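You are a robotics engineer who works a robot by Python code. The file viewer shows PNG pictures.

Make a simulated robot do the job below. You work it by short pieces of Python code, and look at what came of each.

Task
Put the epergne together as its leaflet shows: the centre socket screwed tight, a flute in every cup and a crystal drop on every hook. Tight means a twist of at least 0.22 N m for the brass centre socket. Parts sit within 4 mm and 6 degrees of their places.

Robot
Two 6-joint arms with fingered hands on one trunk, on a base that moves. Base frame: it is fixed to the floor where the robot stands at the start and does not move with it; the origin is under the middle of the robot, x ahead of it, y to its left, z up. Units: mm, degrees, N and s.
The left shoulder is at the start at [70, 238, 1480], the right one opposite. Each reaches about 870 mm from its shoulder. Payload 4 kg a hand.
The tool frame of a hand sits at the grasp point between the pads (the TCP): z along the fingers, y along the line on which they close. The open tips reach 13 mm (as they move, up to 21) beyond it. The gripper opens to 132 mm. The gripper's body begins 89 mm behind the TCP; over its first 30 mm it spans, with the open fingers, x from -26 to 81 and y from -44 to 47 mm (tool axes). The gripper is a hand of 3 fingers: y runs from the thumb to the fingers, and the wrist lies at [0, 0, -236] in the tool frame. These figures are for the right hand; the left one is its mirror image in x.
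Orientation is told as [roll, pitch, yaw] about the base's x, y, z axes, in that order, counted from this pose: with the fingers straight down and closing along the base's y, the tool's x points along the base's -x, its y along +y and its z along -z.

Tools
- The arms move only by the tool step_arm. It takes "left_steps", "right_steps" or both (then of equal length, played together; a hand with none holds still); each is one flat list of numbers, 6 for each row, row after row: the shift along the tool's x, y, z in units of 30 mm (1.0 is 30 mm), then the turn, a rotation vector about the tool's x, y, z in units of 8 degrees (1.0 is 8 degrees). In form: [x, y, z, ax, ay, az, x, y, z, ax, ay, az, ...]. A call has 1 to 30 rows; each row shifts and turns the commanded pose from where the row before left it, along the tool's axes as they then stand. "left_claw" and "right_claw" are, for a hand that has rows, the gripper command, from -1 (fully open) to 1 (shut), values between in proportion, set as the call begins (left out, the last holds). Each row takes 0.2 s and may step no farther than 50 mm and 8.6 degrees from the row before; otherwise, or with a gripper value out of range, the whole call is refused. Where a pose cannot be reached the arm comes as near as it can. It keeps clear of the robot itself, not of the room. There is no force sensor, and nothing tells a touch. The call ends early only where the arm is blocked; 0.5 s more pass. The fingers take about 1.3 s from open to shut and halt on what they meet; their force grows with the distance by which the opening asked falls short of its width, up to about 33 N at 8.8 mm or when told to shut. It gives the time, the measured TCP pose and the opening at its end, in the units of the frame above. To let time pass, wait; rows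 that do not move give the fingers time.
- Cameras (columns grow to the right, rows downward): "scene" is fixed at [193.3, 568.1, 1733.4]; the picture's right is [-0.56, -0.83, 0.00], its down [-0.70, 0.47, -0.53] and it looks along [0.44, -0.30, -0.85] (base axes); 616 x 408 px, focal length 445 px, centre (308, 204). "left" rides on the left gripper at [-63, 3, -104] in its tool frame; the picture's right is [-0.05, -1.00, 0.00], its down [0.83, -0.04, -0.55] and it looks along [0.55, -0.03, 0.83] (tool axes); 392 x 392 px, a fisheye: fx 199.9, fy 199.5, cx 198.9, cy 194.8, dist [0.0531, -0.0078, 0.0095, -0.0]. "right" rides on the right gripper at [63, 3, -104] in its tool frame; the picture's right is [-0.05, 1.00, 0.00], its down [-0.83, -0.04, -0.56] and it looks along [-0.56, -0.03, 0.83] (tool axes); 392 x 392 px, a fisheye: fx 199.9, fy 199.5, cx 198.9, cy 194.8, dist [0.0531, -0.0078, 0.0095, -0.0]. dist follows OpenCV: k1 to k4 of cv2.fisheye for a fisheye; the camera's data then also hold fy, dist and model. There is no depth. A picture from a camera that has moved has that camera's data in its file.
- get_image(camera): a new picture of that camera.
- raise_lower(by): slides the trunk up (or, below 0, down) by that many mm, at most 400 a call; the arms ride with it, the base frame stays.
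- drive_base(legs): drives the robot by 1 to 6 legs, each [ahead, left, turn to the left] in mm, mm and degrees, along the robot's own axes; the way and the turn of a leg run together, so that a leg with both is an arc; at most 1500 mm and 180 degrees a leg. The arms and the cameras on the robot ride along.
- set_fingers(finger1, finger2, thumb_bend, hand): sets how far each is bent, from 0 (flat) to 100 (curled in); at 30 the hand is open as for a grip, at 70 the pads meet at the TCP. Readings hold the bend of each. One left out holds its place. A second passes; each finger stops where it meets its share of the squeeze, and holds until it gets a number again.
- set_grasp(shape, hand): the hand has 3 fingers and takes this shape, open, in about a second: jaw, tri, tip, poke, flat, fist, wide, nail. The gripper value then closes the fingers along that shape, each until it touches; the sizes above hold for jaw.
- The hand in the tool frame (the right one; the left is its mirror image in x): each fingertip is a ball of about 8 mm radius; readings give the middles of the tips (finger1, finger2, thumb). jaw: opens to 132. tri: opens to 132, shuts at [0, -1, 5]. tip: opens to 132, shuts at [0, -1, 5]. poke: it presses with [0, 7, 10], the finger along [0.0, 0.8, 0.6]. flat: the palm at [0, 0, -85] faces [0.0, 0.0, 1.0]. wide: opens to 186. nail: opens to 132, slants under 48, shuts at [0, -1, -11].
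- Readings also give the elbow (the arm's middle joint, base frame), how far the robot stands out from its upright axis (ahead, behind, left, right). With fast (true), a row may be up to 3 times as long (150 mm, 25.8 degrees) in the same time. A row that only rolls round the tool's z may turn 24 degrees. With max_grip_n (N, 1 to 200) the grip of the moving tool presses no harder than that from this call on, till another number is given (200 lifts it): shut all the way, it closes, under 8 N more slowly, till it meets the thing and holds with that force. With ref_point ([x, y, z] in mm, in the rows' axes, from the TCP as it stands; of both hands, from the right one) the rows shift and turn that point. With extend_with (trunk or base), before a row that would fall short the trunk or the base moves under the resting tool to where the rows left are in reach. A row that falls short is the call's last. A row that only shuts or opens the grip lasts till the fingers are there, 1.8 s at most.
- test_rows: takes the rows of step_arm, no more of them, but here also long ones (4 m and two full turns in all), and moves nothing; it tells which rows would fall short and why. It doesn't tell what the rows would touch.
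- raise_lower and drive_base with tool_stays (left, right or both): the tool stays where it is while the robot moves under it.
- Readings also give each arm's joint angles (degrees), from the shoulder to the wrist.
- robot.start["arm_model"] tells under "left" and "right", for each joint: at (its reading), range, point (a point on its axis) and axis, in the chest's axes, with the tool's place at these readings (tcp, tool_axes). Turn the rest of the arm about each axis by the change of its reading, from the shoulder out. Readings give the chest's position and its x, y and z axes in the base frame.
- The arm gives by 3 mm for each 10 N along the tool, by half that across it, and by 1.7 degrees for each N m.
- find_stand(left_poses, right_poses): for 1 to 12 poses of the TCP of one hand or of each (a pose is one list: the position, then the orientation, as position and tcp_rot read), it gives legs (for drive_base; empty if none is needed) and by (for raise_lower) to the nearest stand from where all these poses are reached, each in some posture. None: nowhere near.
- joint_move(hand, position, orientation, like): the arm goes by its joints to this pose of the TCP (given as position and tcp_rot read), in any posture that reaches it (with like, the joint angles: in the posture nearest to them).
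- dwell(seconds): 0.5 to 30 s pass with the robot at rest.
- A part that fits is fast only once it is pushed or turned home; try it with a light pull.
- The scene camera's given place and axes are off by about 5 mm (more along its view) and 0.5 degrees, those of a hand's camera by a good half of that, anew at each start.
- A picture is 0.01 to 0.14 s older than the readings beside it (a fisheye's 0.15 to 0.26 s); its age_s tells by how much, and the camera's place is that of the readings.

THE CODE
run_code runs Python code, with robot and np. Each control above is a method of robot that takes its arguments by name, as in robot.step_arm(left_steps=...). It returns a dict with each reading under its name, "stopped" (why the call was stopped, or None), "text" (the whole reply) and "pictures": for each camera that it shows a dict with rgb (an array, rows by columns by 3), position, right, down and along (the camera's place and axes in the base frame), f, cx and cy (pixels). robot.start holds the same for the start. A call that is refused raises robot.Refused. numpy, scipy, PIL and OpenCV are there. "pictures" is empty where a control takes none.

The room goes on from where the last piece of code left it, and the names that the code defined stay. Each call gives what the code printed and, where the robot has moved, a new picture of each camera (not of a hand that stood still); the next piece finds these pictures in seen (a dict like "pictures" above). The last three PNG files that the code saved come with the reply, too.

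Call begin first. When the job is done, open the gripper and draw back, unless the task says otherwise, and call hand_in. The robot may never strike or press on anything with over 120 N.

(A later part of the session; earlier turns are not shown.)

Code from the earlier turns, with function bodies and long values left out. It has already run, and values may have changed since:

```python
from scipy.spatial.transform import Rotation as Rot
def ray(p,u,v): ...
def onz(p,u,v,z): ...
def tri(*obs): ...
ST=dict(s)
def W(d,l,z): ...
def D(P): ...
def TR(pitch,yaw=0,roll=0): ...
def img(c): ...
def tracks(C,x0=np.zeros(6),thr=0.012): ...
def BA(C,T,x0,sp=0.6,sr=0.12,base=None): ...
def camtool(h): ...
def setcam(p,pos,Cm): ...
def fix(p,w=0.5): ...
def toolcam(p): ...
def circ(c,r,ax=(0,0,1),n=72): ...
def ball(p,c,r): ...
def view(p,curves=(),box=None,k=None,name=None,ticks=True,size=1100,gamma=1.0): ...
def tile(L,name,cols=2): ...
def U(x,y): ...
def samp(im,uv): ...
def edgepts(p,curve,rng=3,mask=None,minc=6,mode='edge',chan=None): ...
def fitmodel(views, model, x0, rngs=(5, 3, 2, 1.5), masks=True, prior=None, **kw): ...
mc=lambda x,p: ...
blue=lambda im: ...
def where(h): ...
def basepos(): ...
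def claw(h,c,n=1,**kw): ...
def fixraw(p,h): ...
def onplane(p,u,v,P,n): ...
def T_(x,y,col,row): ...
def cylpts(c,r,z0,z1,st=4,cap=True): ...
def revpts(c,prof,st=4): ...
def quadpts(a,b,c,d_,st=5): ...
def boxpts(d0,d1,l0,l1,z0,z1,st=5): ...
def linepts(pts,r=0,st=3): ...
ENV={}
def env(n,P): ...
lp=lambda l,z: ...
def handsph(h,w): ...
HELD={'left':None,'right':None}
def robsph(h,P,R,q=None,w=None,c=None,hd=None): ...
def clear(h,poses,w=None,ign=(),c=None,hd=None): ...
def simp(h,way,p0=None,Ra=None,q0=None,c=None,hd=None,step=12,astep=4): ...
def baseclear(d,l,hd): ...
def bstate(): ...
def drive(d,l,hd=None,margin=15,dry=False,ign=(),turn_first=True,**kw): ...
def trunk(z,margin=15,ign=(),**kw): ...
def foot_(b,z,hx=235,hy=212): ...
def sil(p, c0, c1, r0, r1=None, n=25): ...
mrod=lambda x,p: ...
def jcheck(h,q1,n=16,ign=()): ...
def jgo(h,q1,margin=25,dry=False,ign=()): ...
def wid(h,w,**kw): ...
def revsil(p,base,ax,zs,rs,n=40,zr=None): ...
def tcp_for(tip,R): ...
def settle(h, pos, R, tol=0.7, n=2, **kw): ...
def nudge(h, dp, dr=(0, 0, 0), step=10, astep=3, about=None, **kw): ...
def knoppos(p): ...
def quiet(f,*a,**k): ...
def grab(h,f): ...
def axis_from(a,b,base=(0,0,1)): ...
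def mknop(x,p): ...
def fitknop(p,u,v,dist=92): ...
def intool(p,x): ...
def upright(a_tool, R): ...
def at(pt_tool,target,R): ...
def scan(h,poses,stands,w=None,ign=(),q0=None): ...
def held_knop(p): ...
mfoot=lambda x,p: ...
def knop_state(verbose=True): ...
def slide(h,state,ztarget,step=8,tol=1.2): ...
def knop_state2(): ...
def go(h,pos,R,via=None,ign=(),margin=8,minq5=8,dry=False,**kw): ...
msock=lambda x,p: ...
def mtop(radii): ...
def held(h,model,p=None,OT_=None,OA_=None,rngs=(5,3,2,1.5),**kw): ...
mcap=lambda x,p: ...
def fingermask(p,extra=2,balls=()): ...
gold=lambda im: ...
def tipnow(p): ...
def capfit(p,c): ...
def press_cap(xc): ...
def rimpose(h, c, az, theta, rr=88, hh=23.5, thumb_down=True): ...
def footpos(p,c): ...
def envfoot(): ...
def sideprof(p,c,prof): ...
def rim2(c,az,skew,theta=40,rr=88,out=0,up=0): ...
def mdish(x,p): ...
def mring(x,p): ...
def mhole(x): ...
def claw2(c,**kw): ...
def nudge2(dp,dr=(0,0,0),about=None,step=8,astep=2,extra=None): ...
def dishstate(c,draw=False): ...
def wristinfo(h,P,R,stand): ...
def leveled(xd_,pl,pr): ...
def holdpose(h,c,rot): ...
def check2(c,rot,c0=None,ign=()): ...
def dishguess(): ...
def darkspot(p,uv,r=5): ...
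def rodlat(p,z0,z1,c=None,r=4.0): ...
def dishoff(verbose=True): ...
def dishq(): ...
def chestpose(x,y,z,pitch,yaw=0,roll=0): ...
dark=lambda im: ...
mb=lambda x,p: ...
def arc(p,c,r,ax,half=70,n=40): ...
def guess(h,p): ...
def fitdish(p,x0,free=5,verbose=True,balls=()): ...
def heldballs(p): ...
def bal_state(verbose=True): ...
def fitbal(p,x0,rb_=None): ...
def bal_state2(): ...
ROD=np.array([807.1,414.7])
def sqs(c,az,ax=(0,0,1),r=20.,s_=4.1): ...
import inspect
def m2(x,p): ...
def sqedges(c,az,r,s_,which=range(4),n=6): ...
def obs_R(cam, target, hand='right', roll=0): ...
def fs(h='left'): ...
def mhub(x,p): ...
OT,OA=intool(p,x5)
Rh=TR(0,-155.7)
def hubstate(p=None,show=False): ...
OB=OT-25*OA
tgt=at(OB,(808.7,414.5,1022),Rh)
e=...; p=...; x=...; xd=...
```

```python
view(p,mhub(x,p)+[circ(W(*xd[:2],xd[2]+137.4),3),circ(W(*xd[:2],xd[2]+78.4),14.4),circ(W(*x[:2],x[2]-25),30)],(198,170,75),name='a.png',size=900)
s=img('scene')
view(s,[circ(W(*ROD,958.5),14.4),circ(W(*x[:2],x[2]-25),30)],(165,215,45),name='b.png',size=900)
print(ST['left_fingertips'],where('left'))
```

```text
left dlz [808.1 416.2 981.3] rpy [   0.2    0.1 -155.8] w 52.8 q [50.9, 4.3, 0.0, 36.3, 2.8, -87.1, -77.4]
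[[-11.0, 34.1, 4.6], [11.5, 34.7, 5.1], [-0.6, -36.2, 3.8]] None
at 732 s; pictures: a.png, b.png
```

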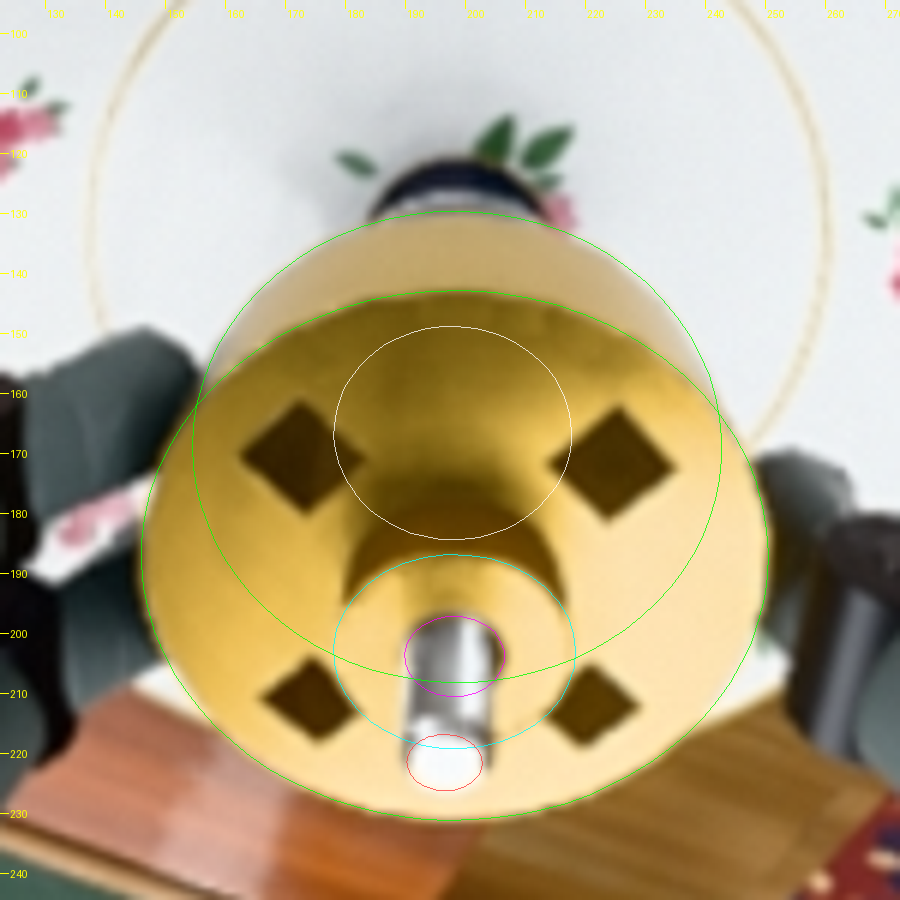

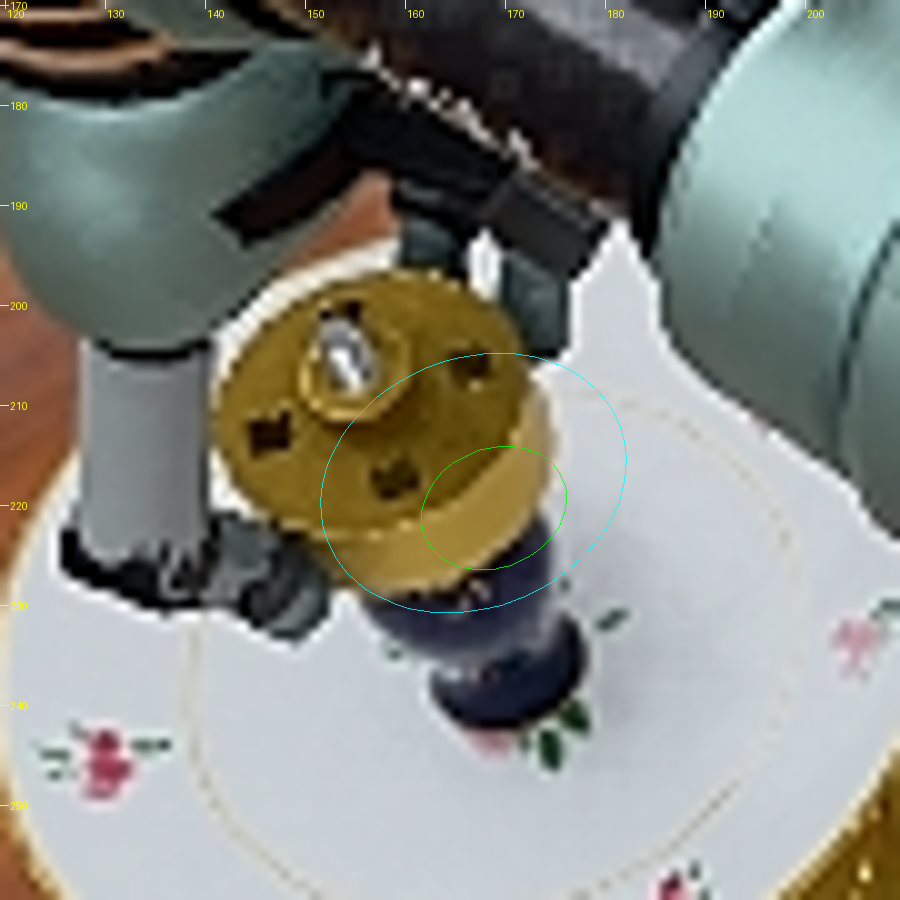

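```python
OT=intool(p,x)[0]
nudge('left',(0.9,-0.3,-3),step=2)
e,x,xd,p=hubstate()
nudge('left',(0,0,-3),step=2)
e,x,xd,p=hubstate()
```

```text
hub bottom [808.53 414.84 965.08] tilt [-0.38 -0.23] dish [808.96 415.22 879.16] rel. rod top [ -0.43  -0.38 -51.47] in hand [0.02 0.09 0.1 ] tcp [809.   415.48 977.17]
hub bottom [807.92 415.27 962.91] tilt [-0.22 -0.19] dish [808.5  415.71 879.75] rel. rod top [ -0.58  -0.44 -54.25] in hand [0.   0.02 0.14] tcp [808.38 415.85 975.03]
at 734 s; pictures: scene, left
```

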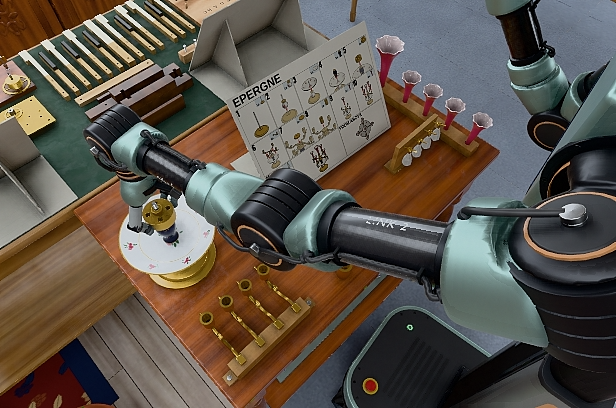

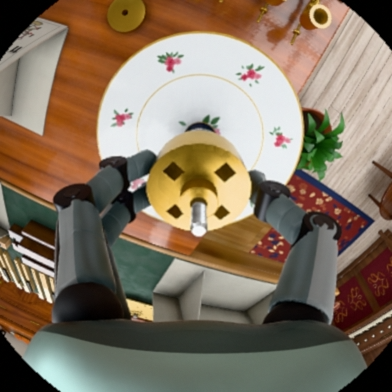

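```python
for i in range(3):
    z0=e[2]
    nudge('left',(0,0,-2.2),step=2)
    e,x,xd,p=hubstate()
    if e[2]>z0-0.8: break
```

```text
hub bottom [808.7  414.9  960.06] tilt [-0.23 -0.19] dish [808.87 415.16 879.05] rel. rod top [ -0.16  -0.25 -56.39] in hand [-0.05  0.    0.18] tcp [809.21 415.48 972.22]
hub bottom [807.96 414.16 959.97] tilt [0.22 0.01] dish [808.31 414.34 880.16] rel. rod top [ -0.35  -0.18 -57.59] in hand [-0.13 -0.01 -0.15] tcp [808.35 414.72 971.8 ]
hub bottom [808.01 414.1  959.98] tilt [0.2  0.09] dish [808.38 414.38 880.14] rel. rod top [ -0.36  -0.28 -57.56] in hand [-0.18 -0.03 -0.38] tcp [808.48 414.62 971.59]
at 737 s; pictures: scene, left
```

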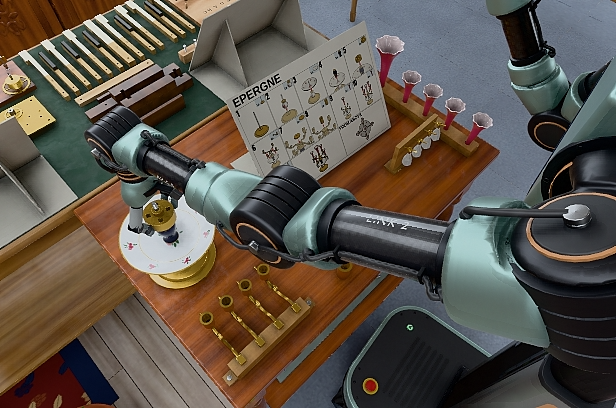

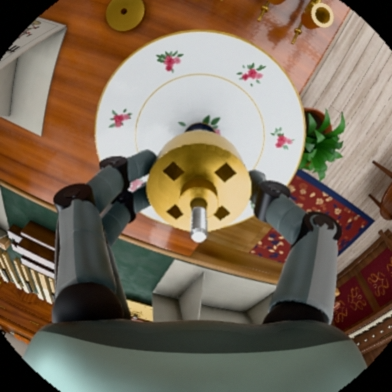

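```python
nudge('left',(0,0,3),step=2)
wid('left',75)
HELD['left']=None
p=fs(); 
x=fitmodel([p],mhub,[808,414.3,985,0,0]); xd=fitdish(p,[808.7,414.5,880.1,0,0],free=3)
nudge('left',(0,0,60),step=15)
p=fs()
x=fitmodel([p],mhub,[808,414.3,985,0,0]); xd=fitdish(p,[808.7,414.5,880.1,0,0],free=3)
y=fitmodel([p],lambda y,p:sqedges(x[:3],y[0],19.54,4.1),[160],rngs=(3,2,1.5))
view(p,mhub(x,p)+sqedges(x[:3],y[0],19.54,4.1),(198,150,60),name='a.png',size=900)
```

```text
fit [807.98 414.43 984.61   0.06   0.54] sd [0.13 0.07 0.2  0.29 0.3 ] n 114 med 0.21
left dish [808.41 414.73 880.29   0.     0.  ] n 125 75 med 0.30
fit [808.05 415.   983.32  -0.49   0.57] sd [0.16 0.1  0.41 0.46 0.47] n 121 med 0.15
left dish [808.15 415.02 879.9    0.     0.  ] n 141 90 med 0.21
fit [160.5] sd [0.24] n 96 med 0.17
at 741 s; pictures: scene, left, a.png
```

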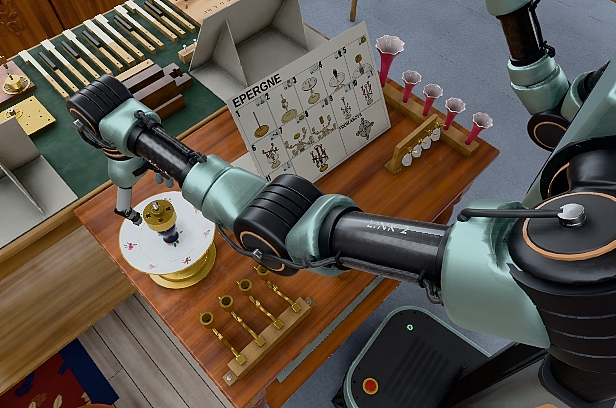

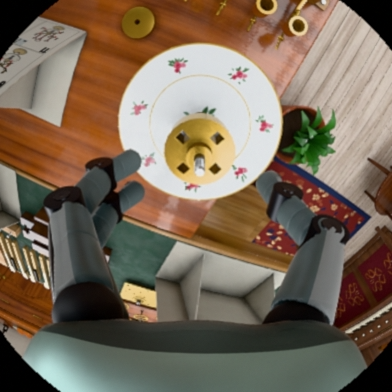

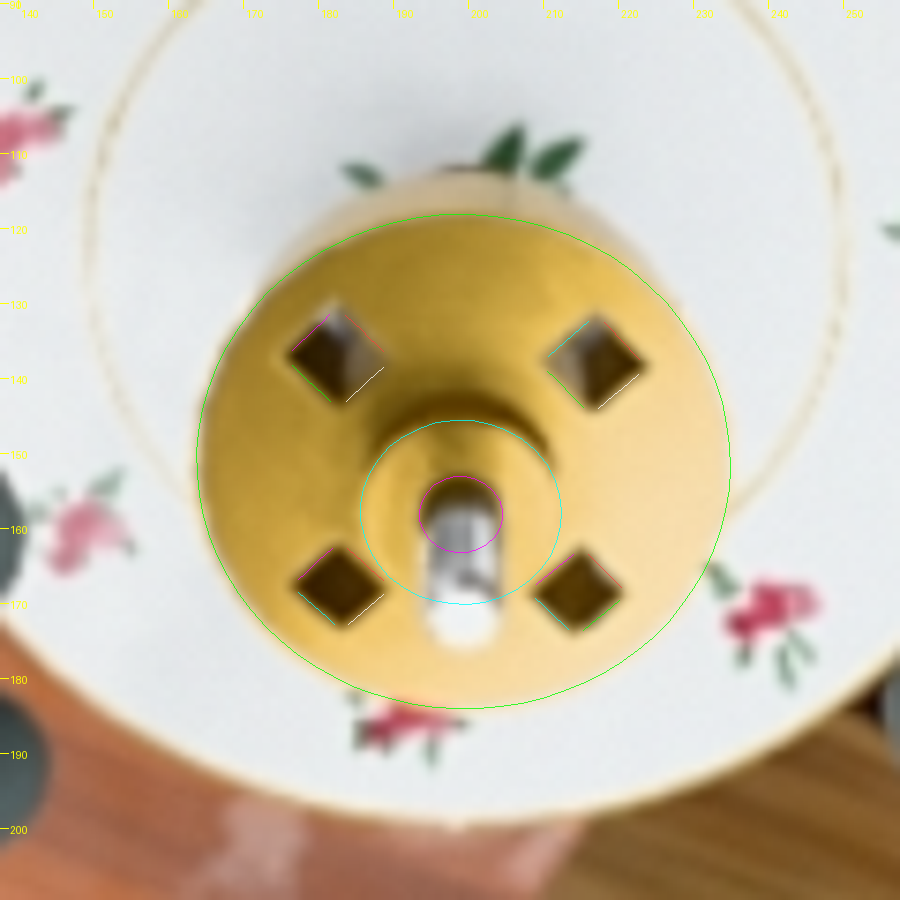

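```python
ROD=np.array([808.1,414.9]); HUBZ=984.0; HAZ=160.5
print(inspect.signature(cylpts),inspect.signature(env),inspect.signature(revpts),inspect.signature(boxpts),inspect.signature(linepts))
print({k:(np.array(v).shape if not isinstance(v,tuple) else [np.shape(a) for a in v]) for k,v in ENV.items()} if all(not hasattr(v,'data') or isinstance(v,np.ndarray) for v in ENV.values()) else {k:type(v) for k,v in ENV.items()})
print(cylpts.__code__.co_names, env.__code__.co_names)
```

```text
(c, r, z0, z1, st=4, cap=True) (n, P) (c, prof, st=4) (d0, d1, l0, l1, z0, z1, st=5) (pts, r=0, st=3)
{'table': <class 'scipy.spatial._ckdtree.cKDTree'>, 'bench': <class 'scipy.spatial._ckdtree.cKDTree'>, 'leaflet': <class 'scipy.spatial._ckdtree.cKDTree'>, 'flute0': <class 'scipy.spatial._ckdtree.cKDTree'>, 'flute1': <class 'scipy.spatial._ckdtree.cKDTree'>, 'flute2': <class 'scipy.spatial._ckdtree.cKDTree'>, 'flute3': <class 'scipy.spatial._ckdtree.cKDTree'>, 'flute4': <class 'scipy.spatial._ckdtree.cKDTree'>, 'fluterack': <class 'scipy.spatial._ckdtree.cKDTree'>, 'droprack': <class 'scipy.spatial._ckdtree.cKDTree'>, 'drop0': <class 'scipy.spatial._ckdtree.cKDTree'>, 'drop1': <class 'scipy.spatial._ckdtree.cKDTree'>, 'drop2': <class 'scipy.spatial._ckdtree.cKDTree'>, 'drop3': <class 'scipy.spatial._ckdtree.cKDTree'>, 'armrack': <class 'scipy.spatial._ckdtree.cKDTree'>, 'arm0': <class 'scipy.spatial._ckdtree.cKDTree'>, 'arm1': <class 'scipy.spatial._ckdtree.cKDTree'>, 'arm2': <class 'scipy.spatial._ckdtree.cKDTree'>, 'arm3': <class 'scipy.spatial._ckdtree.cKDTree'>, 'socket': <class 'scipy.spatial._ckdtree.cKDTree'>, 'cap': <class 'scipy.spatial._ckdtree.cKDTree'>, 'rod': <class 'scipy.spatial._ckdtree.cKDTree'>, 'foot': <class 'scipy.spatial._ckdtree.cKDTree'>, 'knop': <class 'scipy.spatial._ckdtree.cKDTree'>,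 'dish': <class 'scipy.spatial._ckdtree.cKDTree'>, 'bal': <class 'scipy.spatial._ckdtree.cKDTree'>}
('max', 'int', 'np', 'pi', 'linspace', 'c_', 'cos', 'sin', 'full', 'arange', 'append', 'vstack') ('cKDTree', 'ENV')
at 741 s; pictures: none, as the robot has not moved
```

```python
print(ENV['rod'].data[:2],W(*ROD,1000), cylpts(ROD,30,959,984)[:2])
```

```text
[[811.1  414.7  820.  ]
 [809.93 417.53 820.  ]] [ 724.73  547.66 1000.  ] [[838.1  414.9  959.  ]
 [837.83 418.9  959.  ]]
at 741 s; pictures: none, as the robot has not moved
```

```python
env('hub',np.vstack([cylpts(ROD,30,959,984),cylpts(ROD,10.7,984,994.5)]))
Ra=TR(0,-92)
wid('left',55)
go('left',(626,317,900),Ra,via=[((790,410,1050),Rh),((700,360,1040),TR(0,-120)),((640,325,960),Ra)])
where('left')
pa1=fs()
view(pa1,[circ(W(625.9,317,857.5),12.5),circ(W(522,321,818),5)],None,name='a.png',size=1100)
```

```text
left dlz [623.6 318.2 900.9] rpy [ -0.3   0.4 -91.9] w 54.8 q [7.3, -4.6, 0.0, 89.5, -4.9, -97.0, -10.1]
at 746 s; pictures: scene, left, a.png
```

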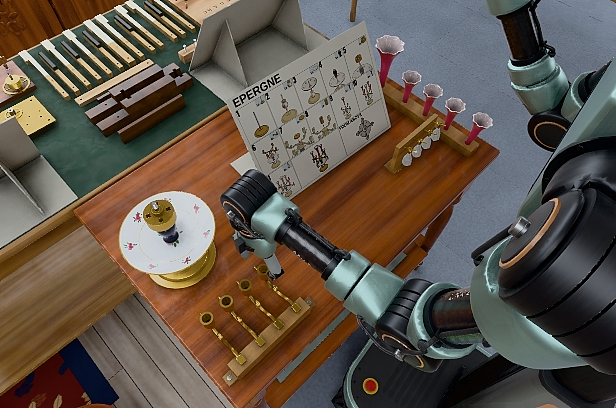

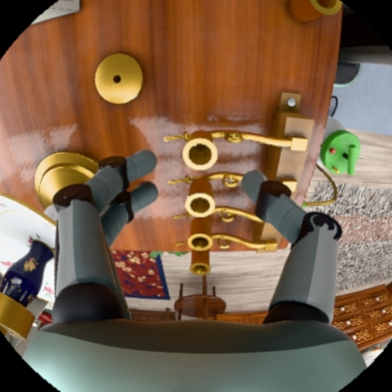

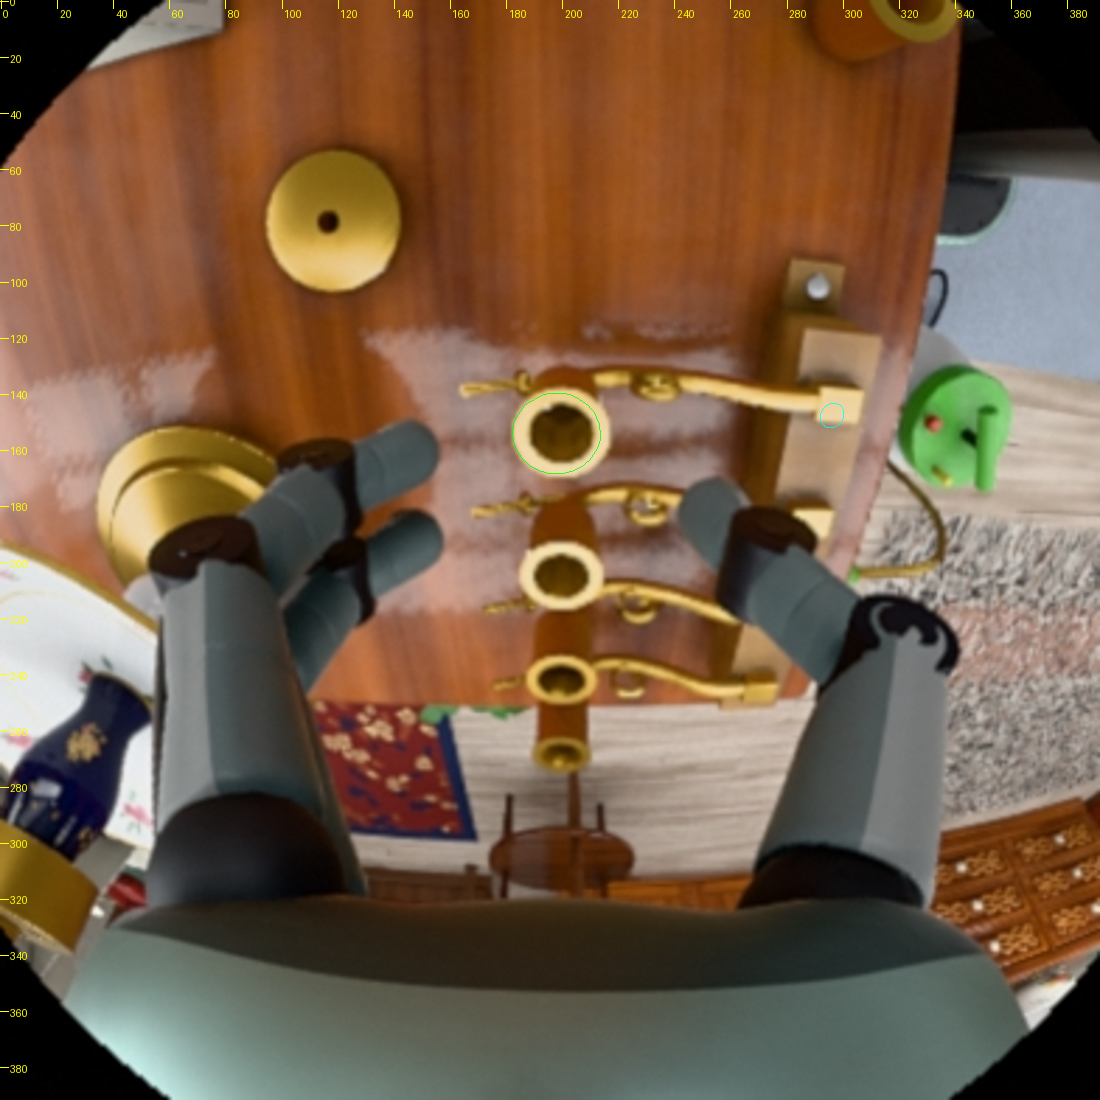

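```python
view(pa1,[],(235,140,85),name='a.png',size=1100)
go('left',(575,275,890),TR(0,-92))
pa2=fs()
view(pa2,[],None,name='b.png',size=1100)
go('left',(545,355,880),TR(0,-92))
pa3=fs()
view(pa3,[],None,name='c.png',size=1100)
```

```text
Traceback (most recent call last):
  File "code140", line 2, in <module>
    go('left',(575,275,890),TR(0,-92))
    ~~^^^^^^^^^^^^^^^^^^^^^^^^^^^^^^^^
  File "code62", line 14, in go
    if E.max()>2 or np.abs(Q[:,5]).min()<minq5 or dq>35 or bad: raise RuntimeError('plan bad: '+msg+' min %s max %s'%(Q.min(0),Q.max(0)))
                                                                ^^^^^^^^^^^^^^^^^^^^^^^^^^^^^^^^^^^^^^^^^^^^^^^^^^^^^^^^^^^^^^^^^^^^^^^^^
RuntimeError: plan bad: err 0.0 minq5 95 dq 2 qend [ -2. -12.   0.  97. -12. -95. -12.] clear {'arm0': (22.3, 'fing', 3)} | left hand would fall short: row 2 (row 2: the arm would meet the robot's body; short by 17.0 mm and 0.0 degrees; no clear posture reaches the last pose from here; it does with the base -100.0 mm ahead and 0.0 to the left; it does with the tool turned by [-9.0, min [ -2.48 -11.74   0.    89.95 -11.74 -96.41 -11.62] max [  6.17  -5.5    0.    97.5   -5.84 -94.97 -10.05]
at 746 s; pictures: scene, a.png
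```

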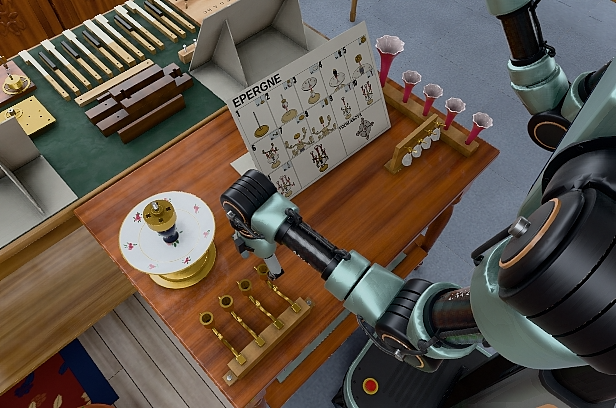

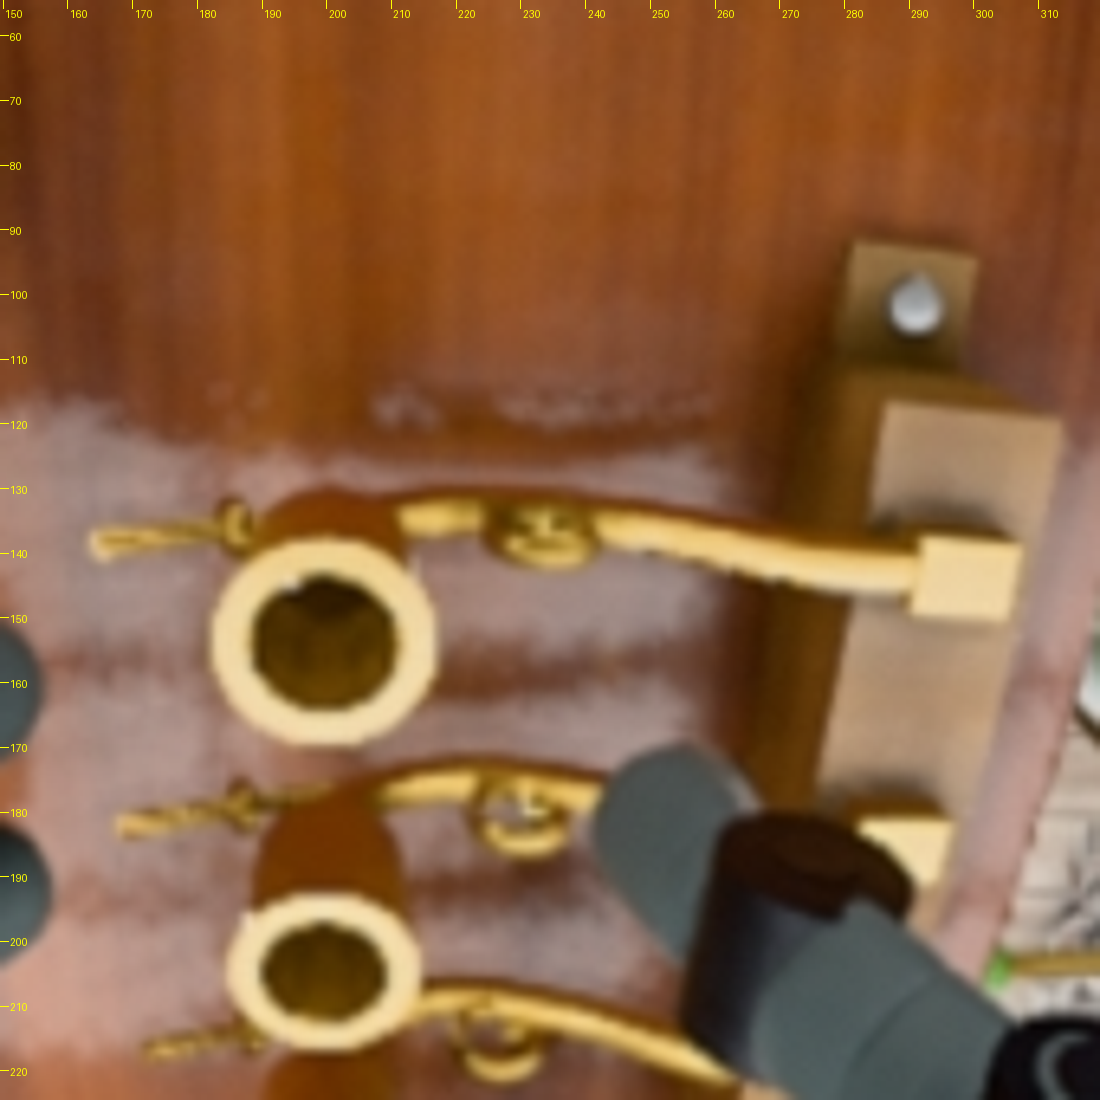

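```python
go('left',(565,320,890),TR(0,-92))
pa2=fs()
go('left',(565,420,890),TR(0,-92))
pa3=fs()
view(pa2,[],(190,150,100),name='b.png',size=1100)
view(pa3,[],(190,150,120),name='c.png',size=1100)
```

```text
at 750 s; pictures: scene, left, b.png, c.png
```

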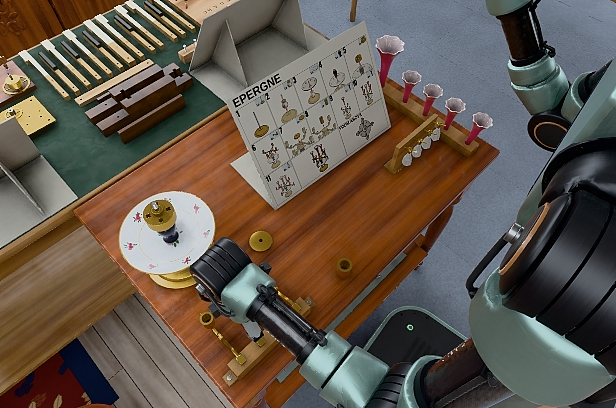

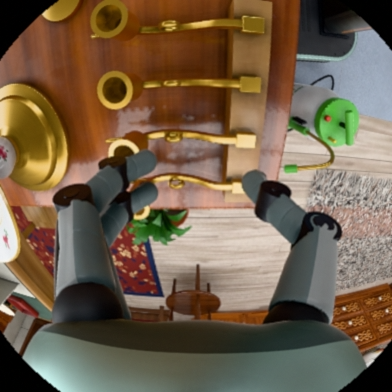

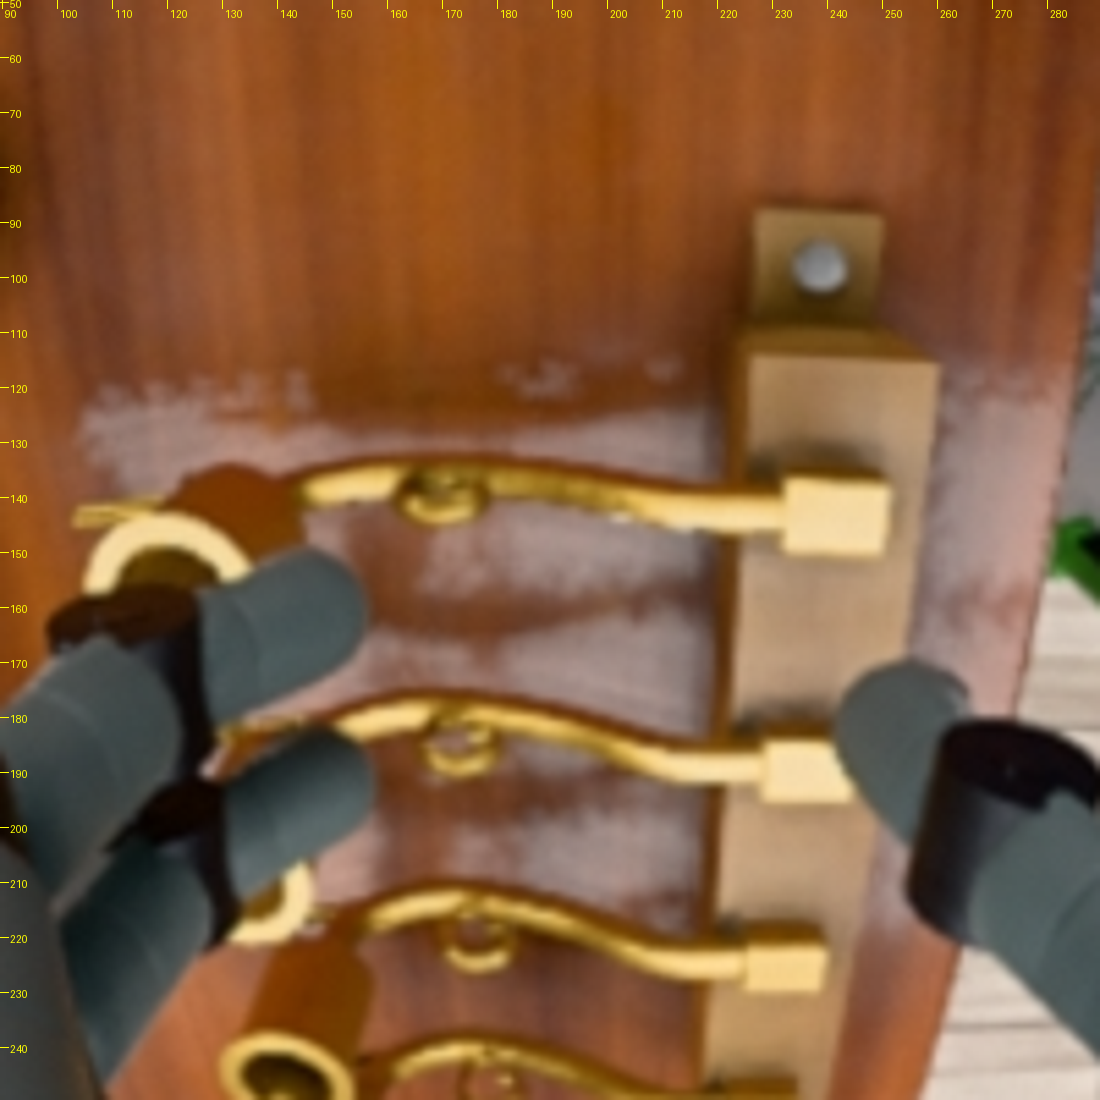

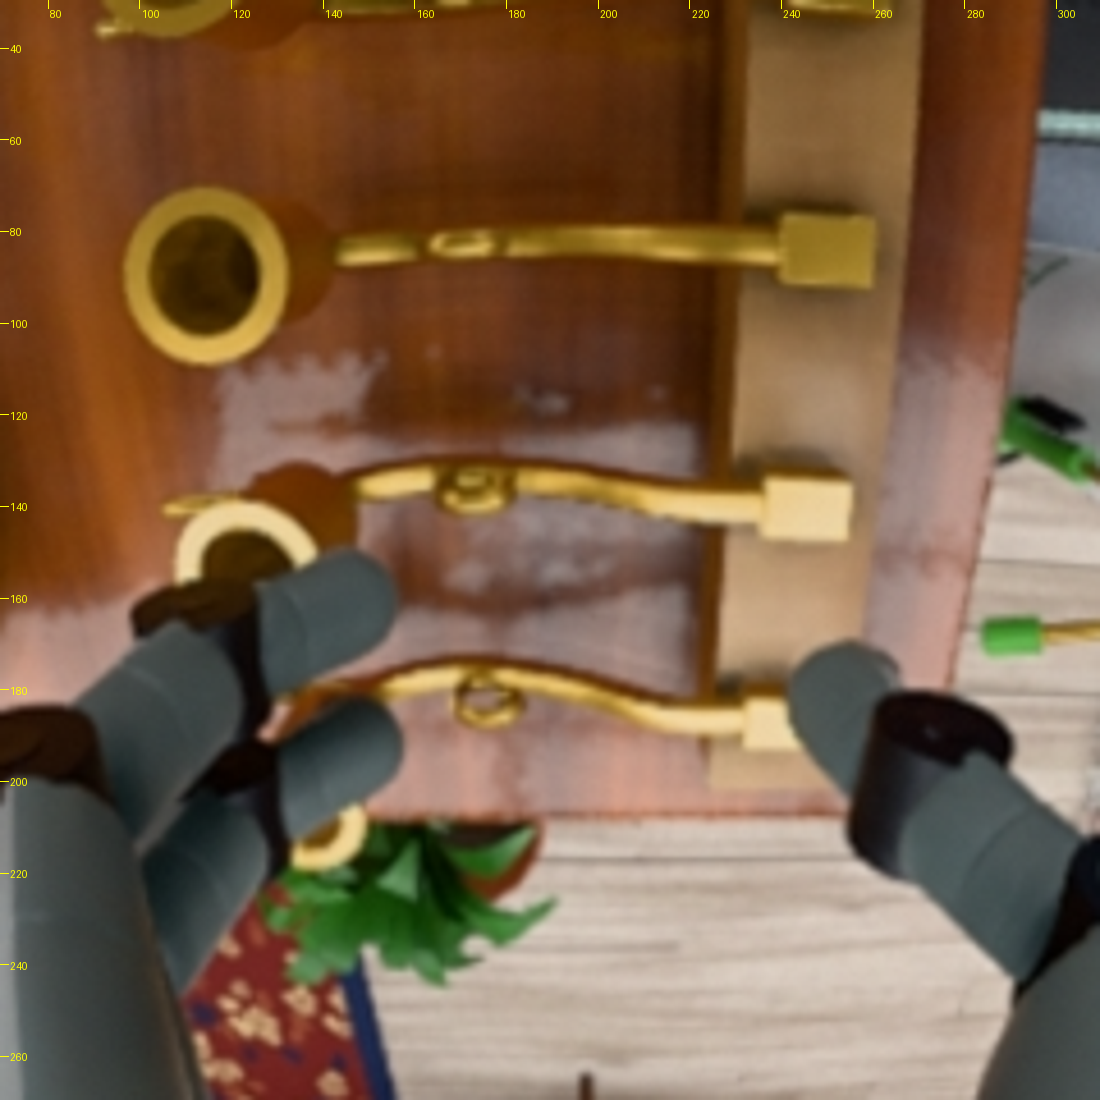

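```python
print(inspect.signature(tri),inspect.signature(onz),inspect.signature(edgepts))
def rect(c,az,a,b,n=7,R=None):
    u=np.array([np.cos(np.radians(az)),np.sin(np.radians(az)),0]); v=np.array([-u[1],u[0],0]); c=np.array(c,float)
    cs=[c+a*i*u+b*j*v for i,j in ((1,1),(1,-1),(-1,-1),(-1,1),(1,1))]
    return [np.array([W(*(a_+(b_-a_)*t)) for t in np.linspace(0.12,0.88,n)]) for a_,b_ in zip(cs[:-1],cs[1:])]
for nm,obs in {'blk0':[(pa1,(298.5,144)),(pa2,(241.5,143)),(pa3,(253.5,24.5))],'cup0':[(pa1,(199.7,153.6)),(pa3,(108.5,18))],'blk1':[(pa2,(236,189.5)),(pa3,(250,84))],'cup1':[(pa1,(199.7,204.7)),(pa3,(114.5,89.7))]}.items():
    A=np.zeros((3,3));b=np.zeros(3)
    for p_,uv in obs:
        r_=ray(p_,*uv) if ray.__code__.co_argcount==3 else ray(p_,uv)
        r_=np.array(r_); r_=r_[1] if r_.ndim==2 else r_
        M=np.eye(3)-np.outer(r_,r_)/(r_@r_); A+=M; b+=M@p_['position']
    print(nm,D(np.linalg.solve(A,b)))
```

```text
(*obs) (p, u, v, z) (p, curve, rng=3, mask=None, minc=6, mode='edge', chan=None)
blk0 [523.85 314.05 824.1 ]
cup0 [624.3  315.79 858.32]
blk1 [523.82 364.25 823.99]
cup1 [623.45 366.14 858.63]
at 750 s; pictures: none, as the robot has not moved
```

```python
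def marm0(x,p):
    # cup d,l,z, az, L, dz, ro, ri, a, b
    u=np.array([np.cos(np.radians(x[3])),np.sin(np.radians(x[3])),0]); c=np.array(x[:3])
    return [circ(W(*c),x[6],n=48),circ(W(*c),x[7],n=32)]+rect(c-x[4]*u-[0,0,x[5]],x[3],x[8],x[9])
xa0=fitmodel([pa1,pa2,pa3],marm0,[624.3,315.8,858.3,1,100.5,34.3,13.8,8.8,8.5,6.5],rngs=(3,2,1.5))
xa1=fitmodel([pa1,pa2,pa3],marm0,[623.5,366.1,858.6,1,100,34.3,13.8,8.8,8.5,6.5],rngs=(3,2,1.5))
view(pa1,marm0(xa0,pa1)+marm0(xa1,pa1),(245,160,75),name='a.png',size=1000)
view(pa3,marm0(xa0,pa3)+marm0(xa1,pa3),(180,90,90),name='b.png',size=1000)
```

```text
fit [624.31 315.92 859.37   1.09 100.79  34.19  13.65   9.16   8.91   6.66] sd [0.1  0.07 0.17 0.08 0.21 0.42 0.09 0.08 0.13 0.13] n 257 med 0.29
fit [623.56 366.14 859.03   0.99 100.78  34.47  13.58   9.15   8.96   6.53] sd [0.09 0.07 0.19 0.09 0.2  0.49 0.06 0.07 0.13 0.13] n 263 med 0.23
at 750 s; pictures: a.png, b.png
```

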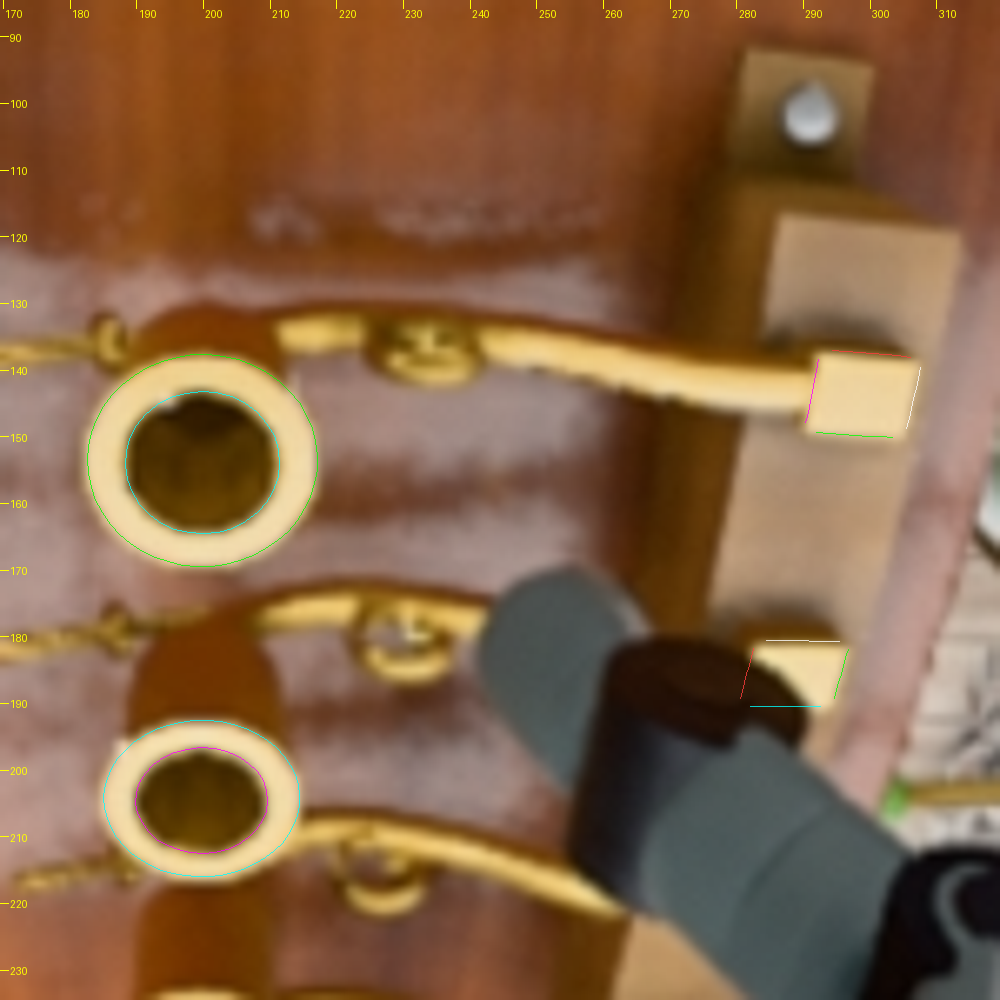

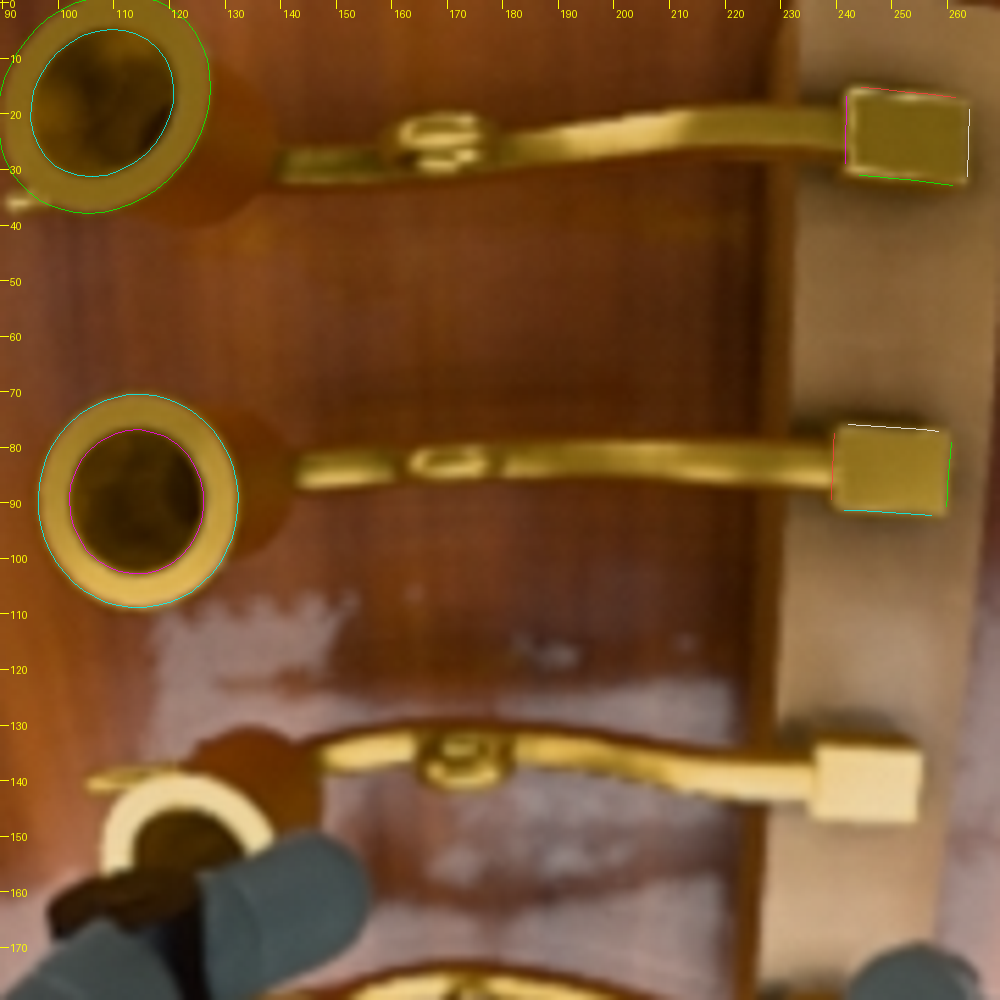

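```python
AL,ADZ,ARO,ARI,AA,AB=100.8,34.3,13.6,9.15,8.95,6.6
def armR(x):  # x: cup d,l,z, az, pitch(cup end up +), roll ; table-frame rotation; columns: along(root->cup), left, up
    return (Rot.from_euler('z',x[3],degrees=True)*Rot.from_euler('y',-x[4],degrees=True)*Rot.from_euler('x',x[5],degrees=True)).as_matrix()
def aW(x,pts):
    q=np.array(x[:3])+np.atleast_2d(pts)@armR(x).T
    return np.array([W(*a) for a in q])
def ring(r,z,n,cx=0):
    a=np.linspace(0,2*np.pi,n); return np.c_[cx+r*np.cos(a),r*np.sin(a),np.full(n,z)]
def seg(a,b,n=7,t0=0.12,t1=0.88): 
    a=np.array(a,float);b=np.array(b,float); return np.array([a+(b-a)*t for t in np.linspace(t0,t1,n)])
def blkedges():
    cs=[(-AL+AA*i,AB*j,-ADZ) for i,j in ((1,1),(1,-1),(-1,-1),(-1,1),(1,1))]
    return [seg(a,b) for a,b in zip(cs[:-1],cs[1:])]
def marm(x,p):
    return [aW(x,c) for c in [ring(ARO,0,48),ring(ARI,0,32)]+blkedges()]
Ra=TR(0,-89)
wid('left',46)
go('left',(624.3,315.9,880),Ra,via=[((590,370,895),Ra)],margin=4)
p=fs(); xa=fitmodel([p],lambda x,p:marm([*x,0,0],p),[624.3,315.9,859.3,1.05],rngs=(3,2,1.5))
view(p,marm([*xa,0,0],p),(235,170,100),name='a.png',size=1000)
where('left')
```

```text
fit [625.41 314.73 859.57   0.84] sd [0.08 0.18 0.32 0.12] n 107 med 0.18
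left dlz [625.4 315.4 879.2] rpy [  0.3   0.1 -88.9] w 46.1 q [7.0, -4.6, 0.0, 86.2, -4.7, -92.9, -6.7]
at 754 s; pictures: scene, left, a.png
```

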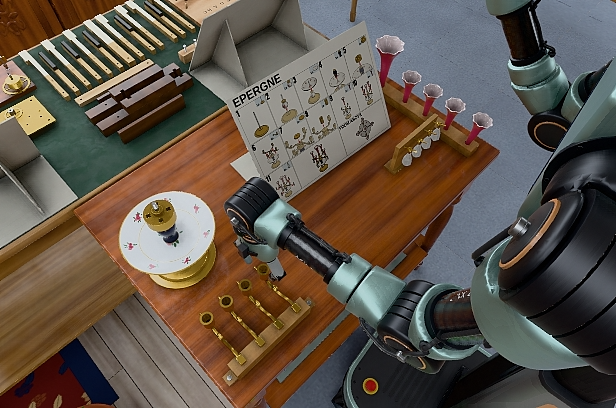

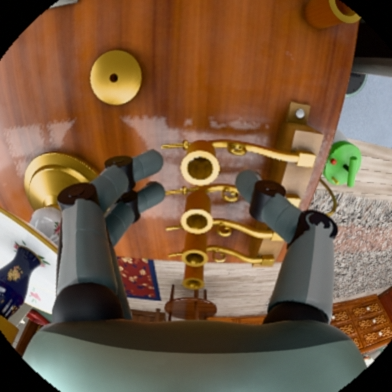

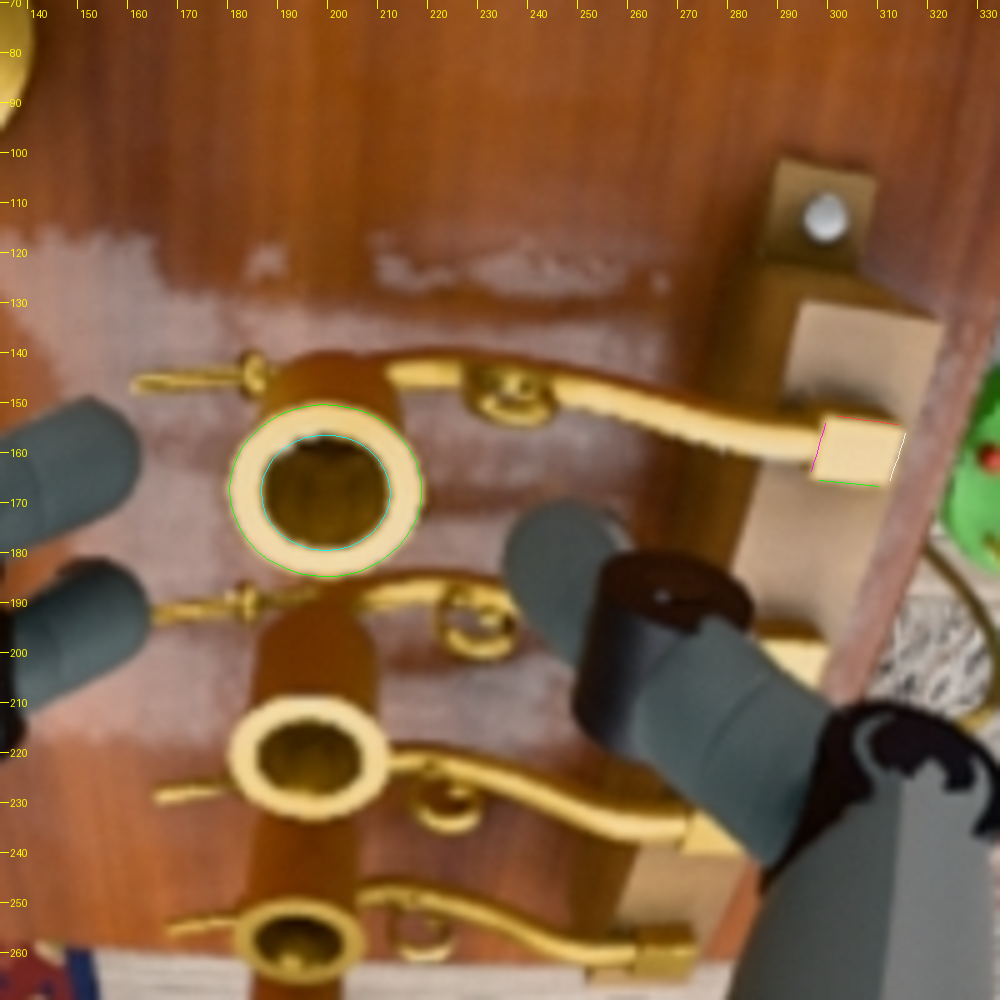

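```python
tg=np.array([xa[0]-2.2,xa[1],848.0])
go('left',tg,Ra,ign=('arm0',),margin=4)
settle('left',tg,Ra)
where('left')
p=fs(); xa=fitmodel([p],lambda x,p:marm([*x,0,0],p),xa,rngs=(3,2,1.5))
print('cup in tool',p['R'].T@(W(*xa[:3])-p['P']))
view(p,marm([*xa,0,0],p),(245,190,110),name='a.png',size=1000)
```

```text
left dlz [623.1 314.8 847.9] rpy [ -0.2  -0.2 -89. ] w 46.1 q [7.3, -4.1, 0.0, 80.1, -3.8, -87.5, -6.3]
fit [625.81 314.88 860.45   0.66] sd [0.06 0.18 0.27 0.13] n 91 med 0.14
cup in tool [ -0.05   2.49 -12.32]
at 756 s; pictures: scene, left, a.png
```

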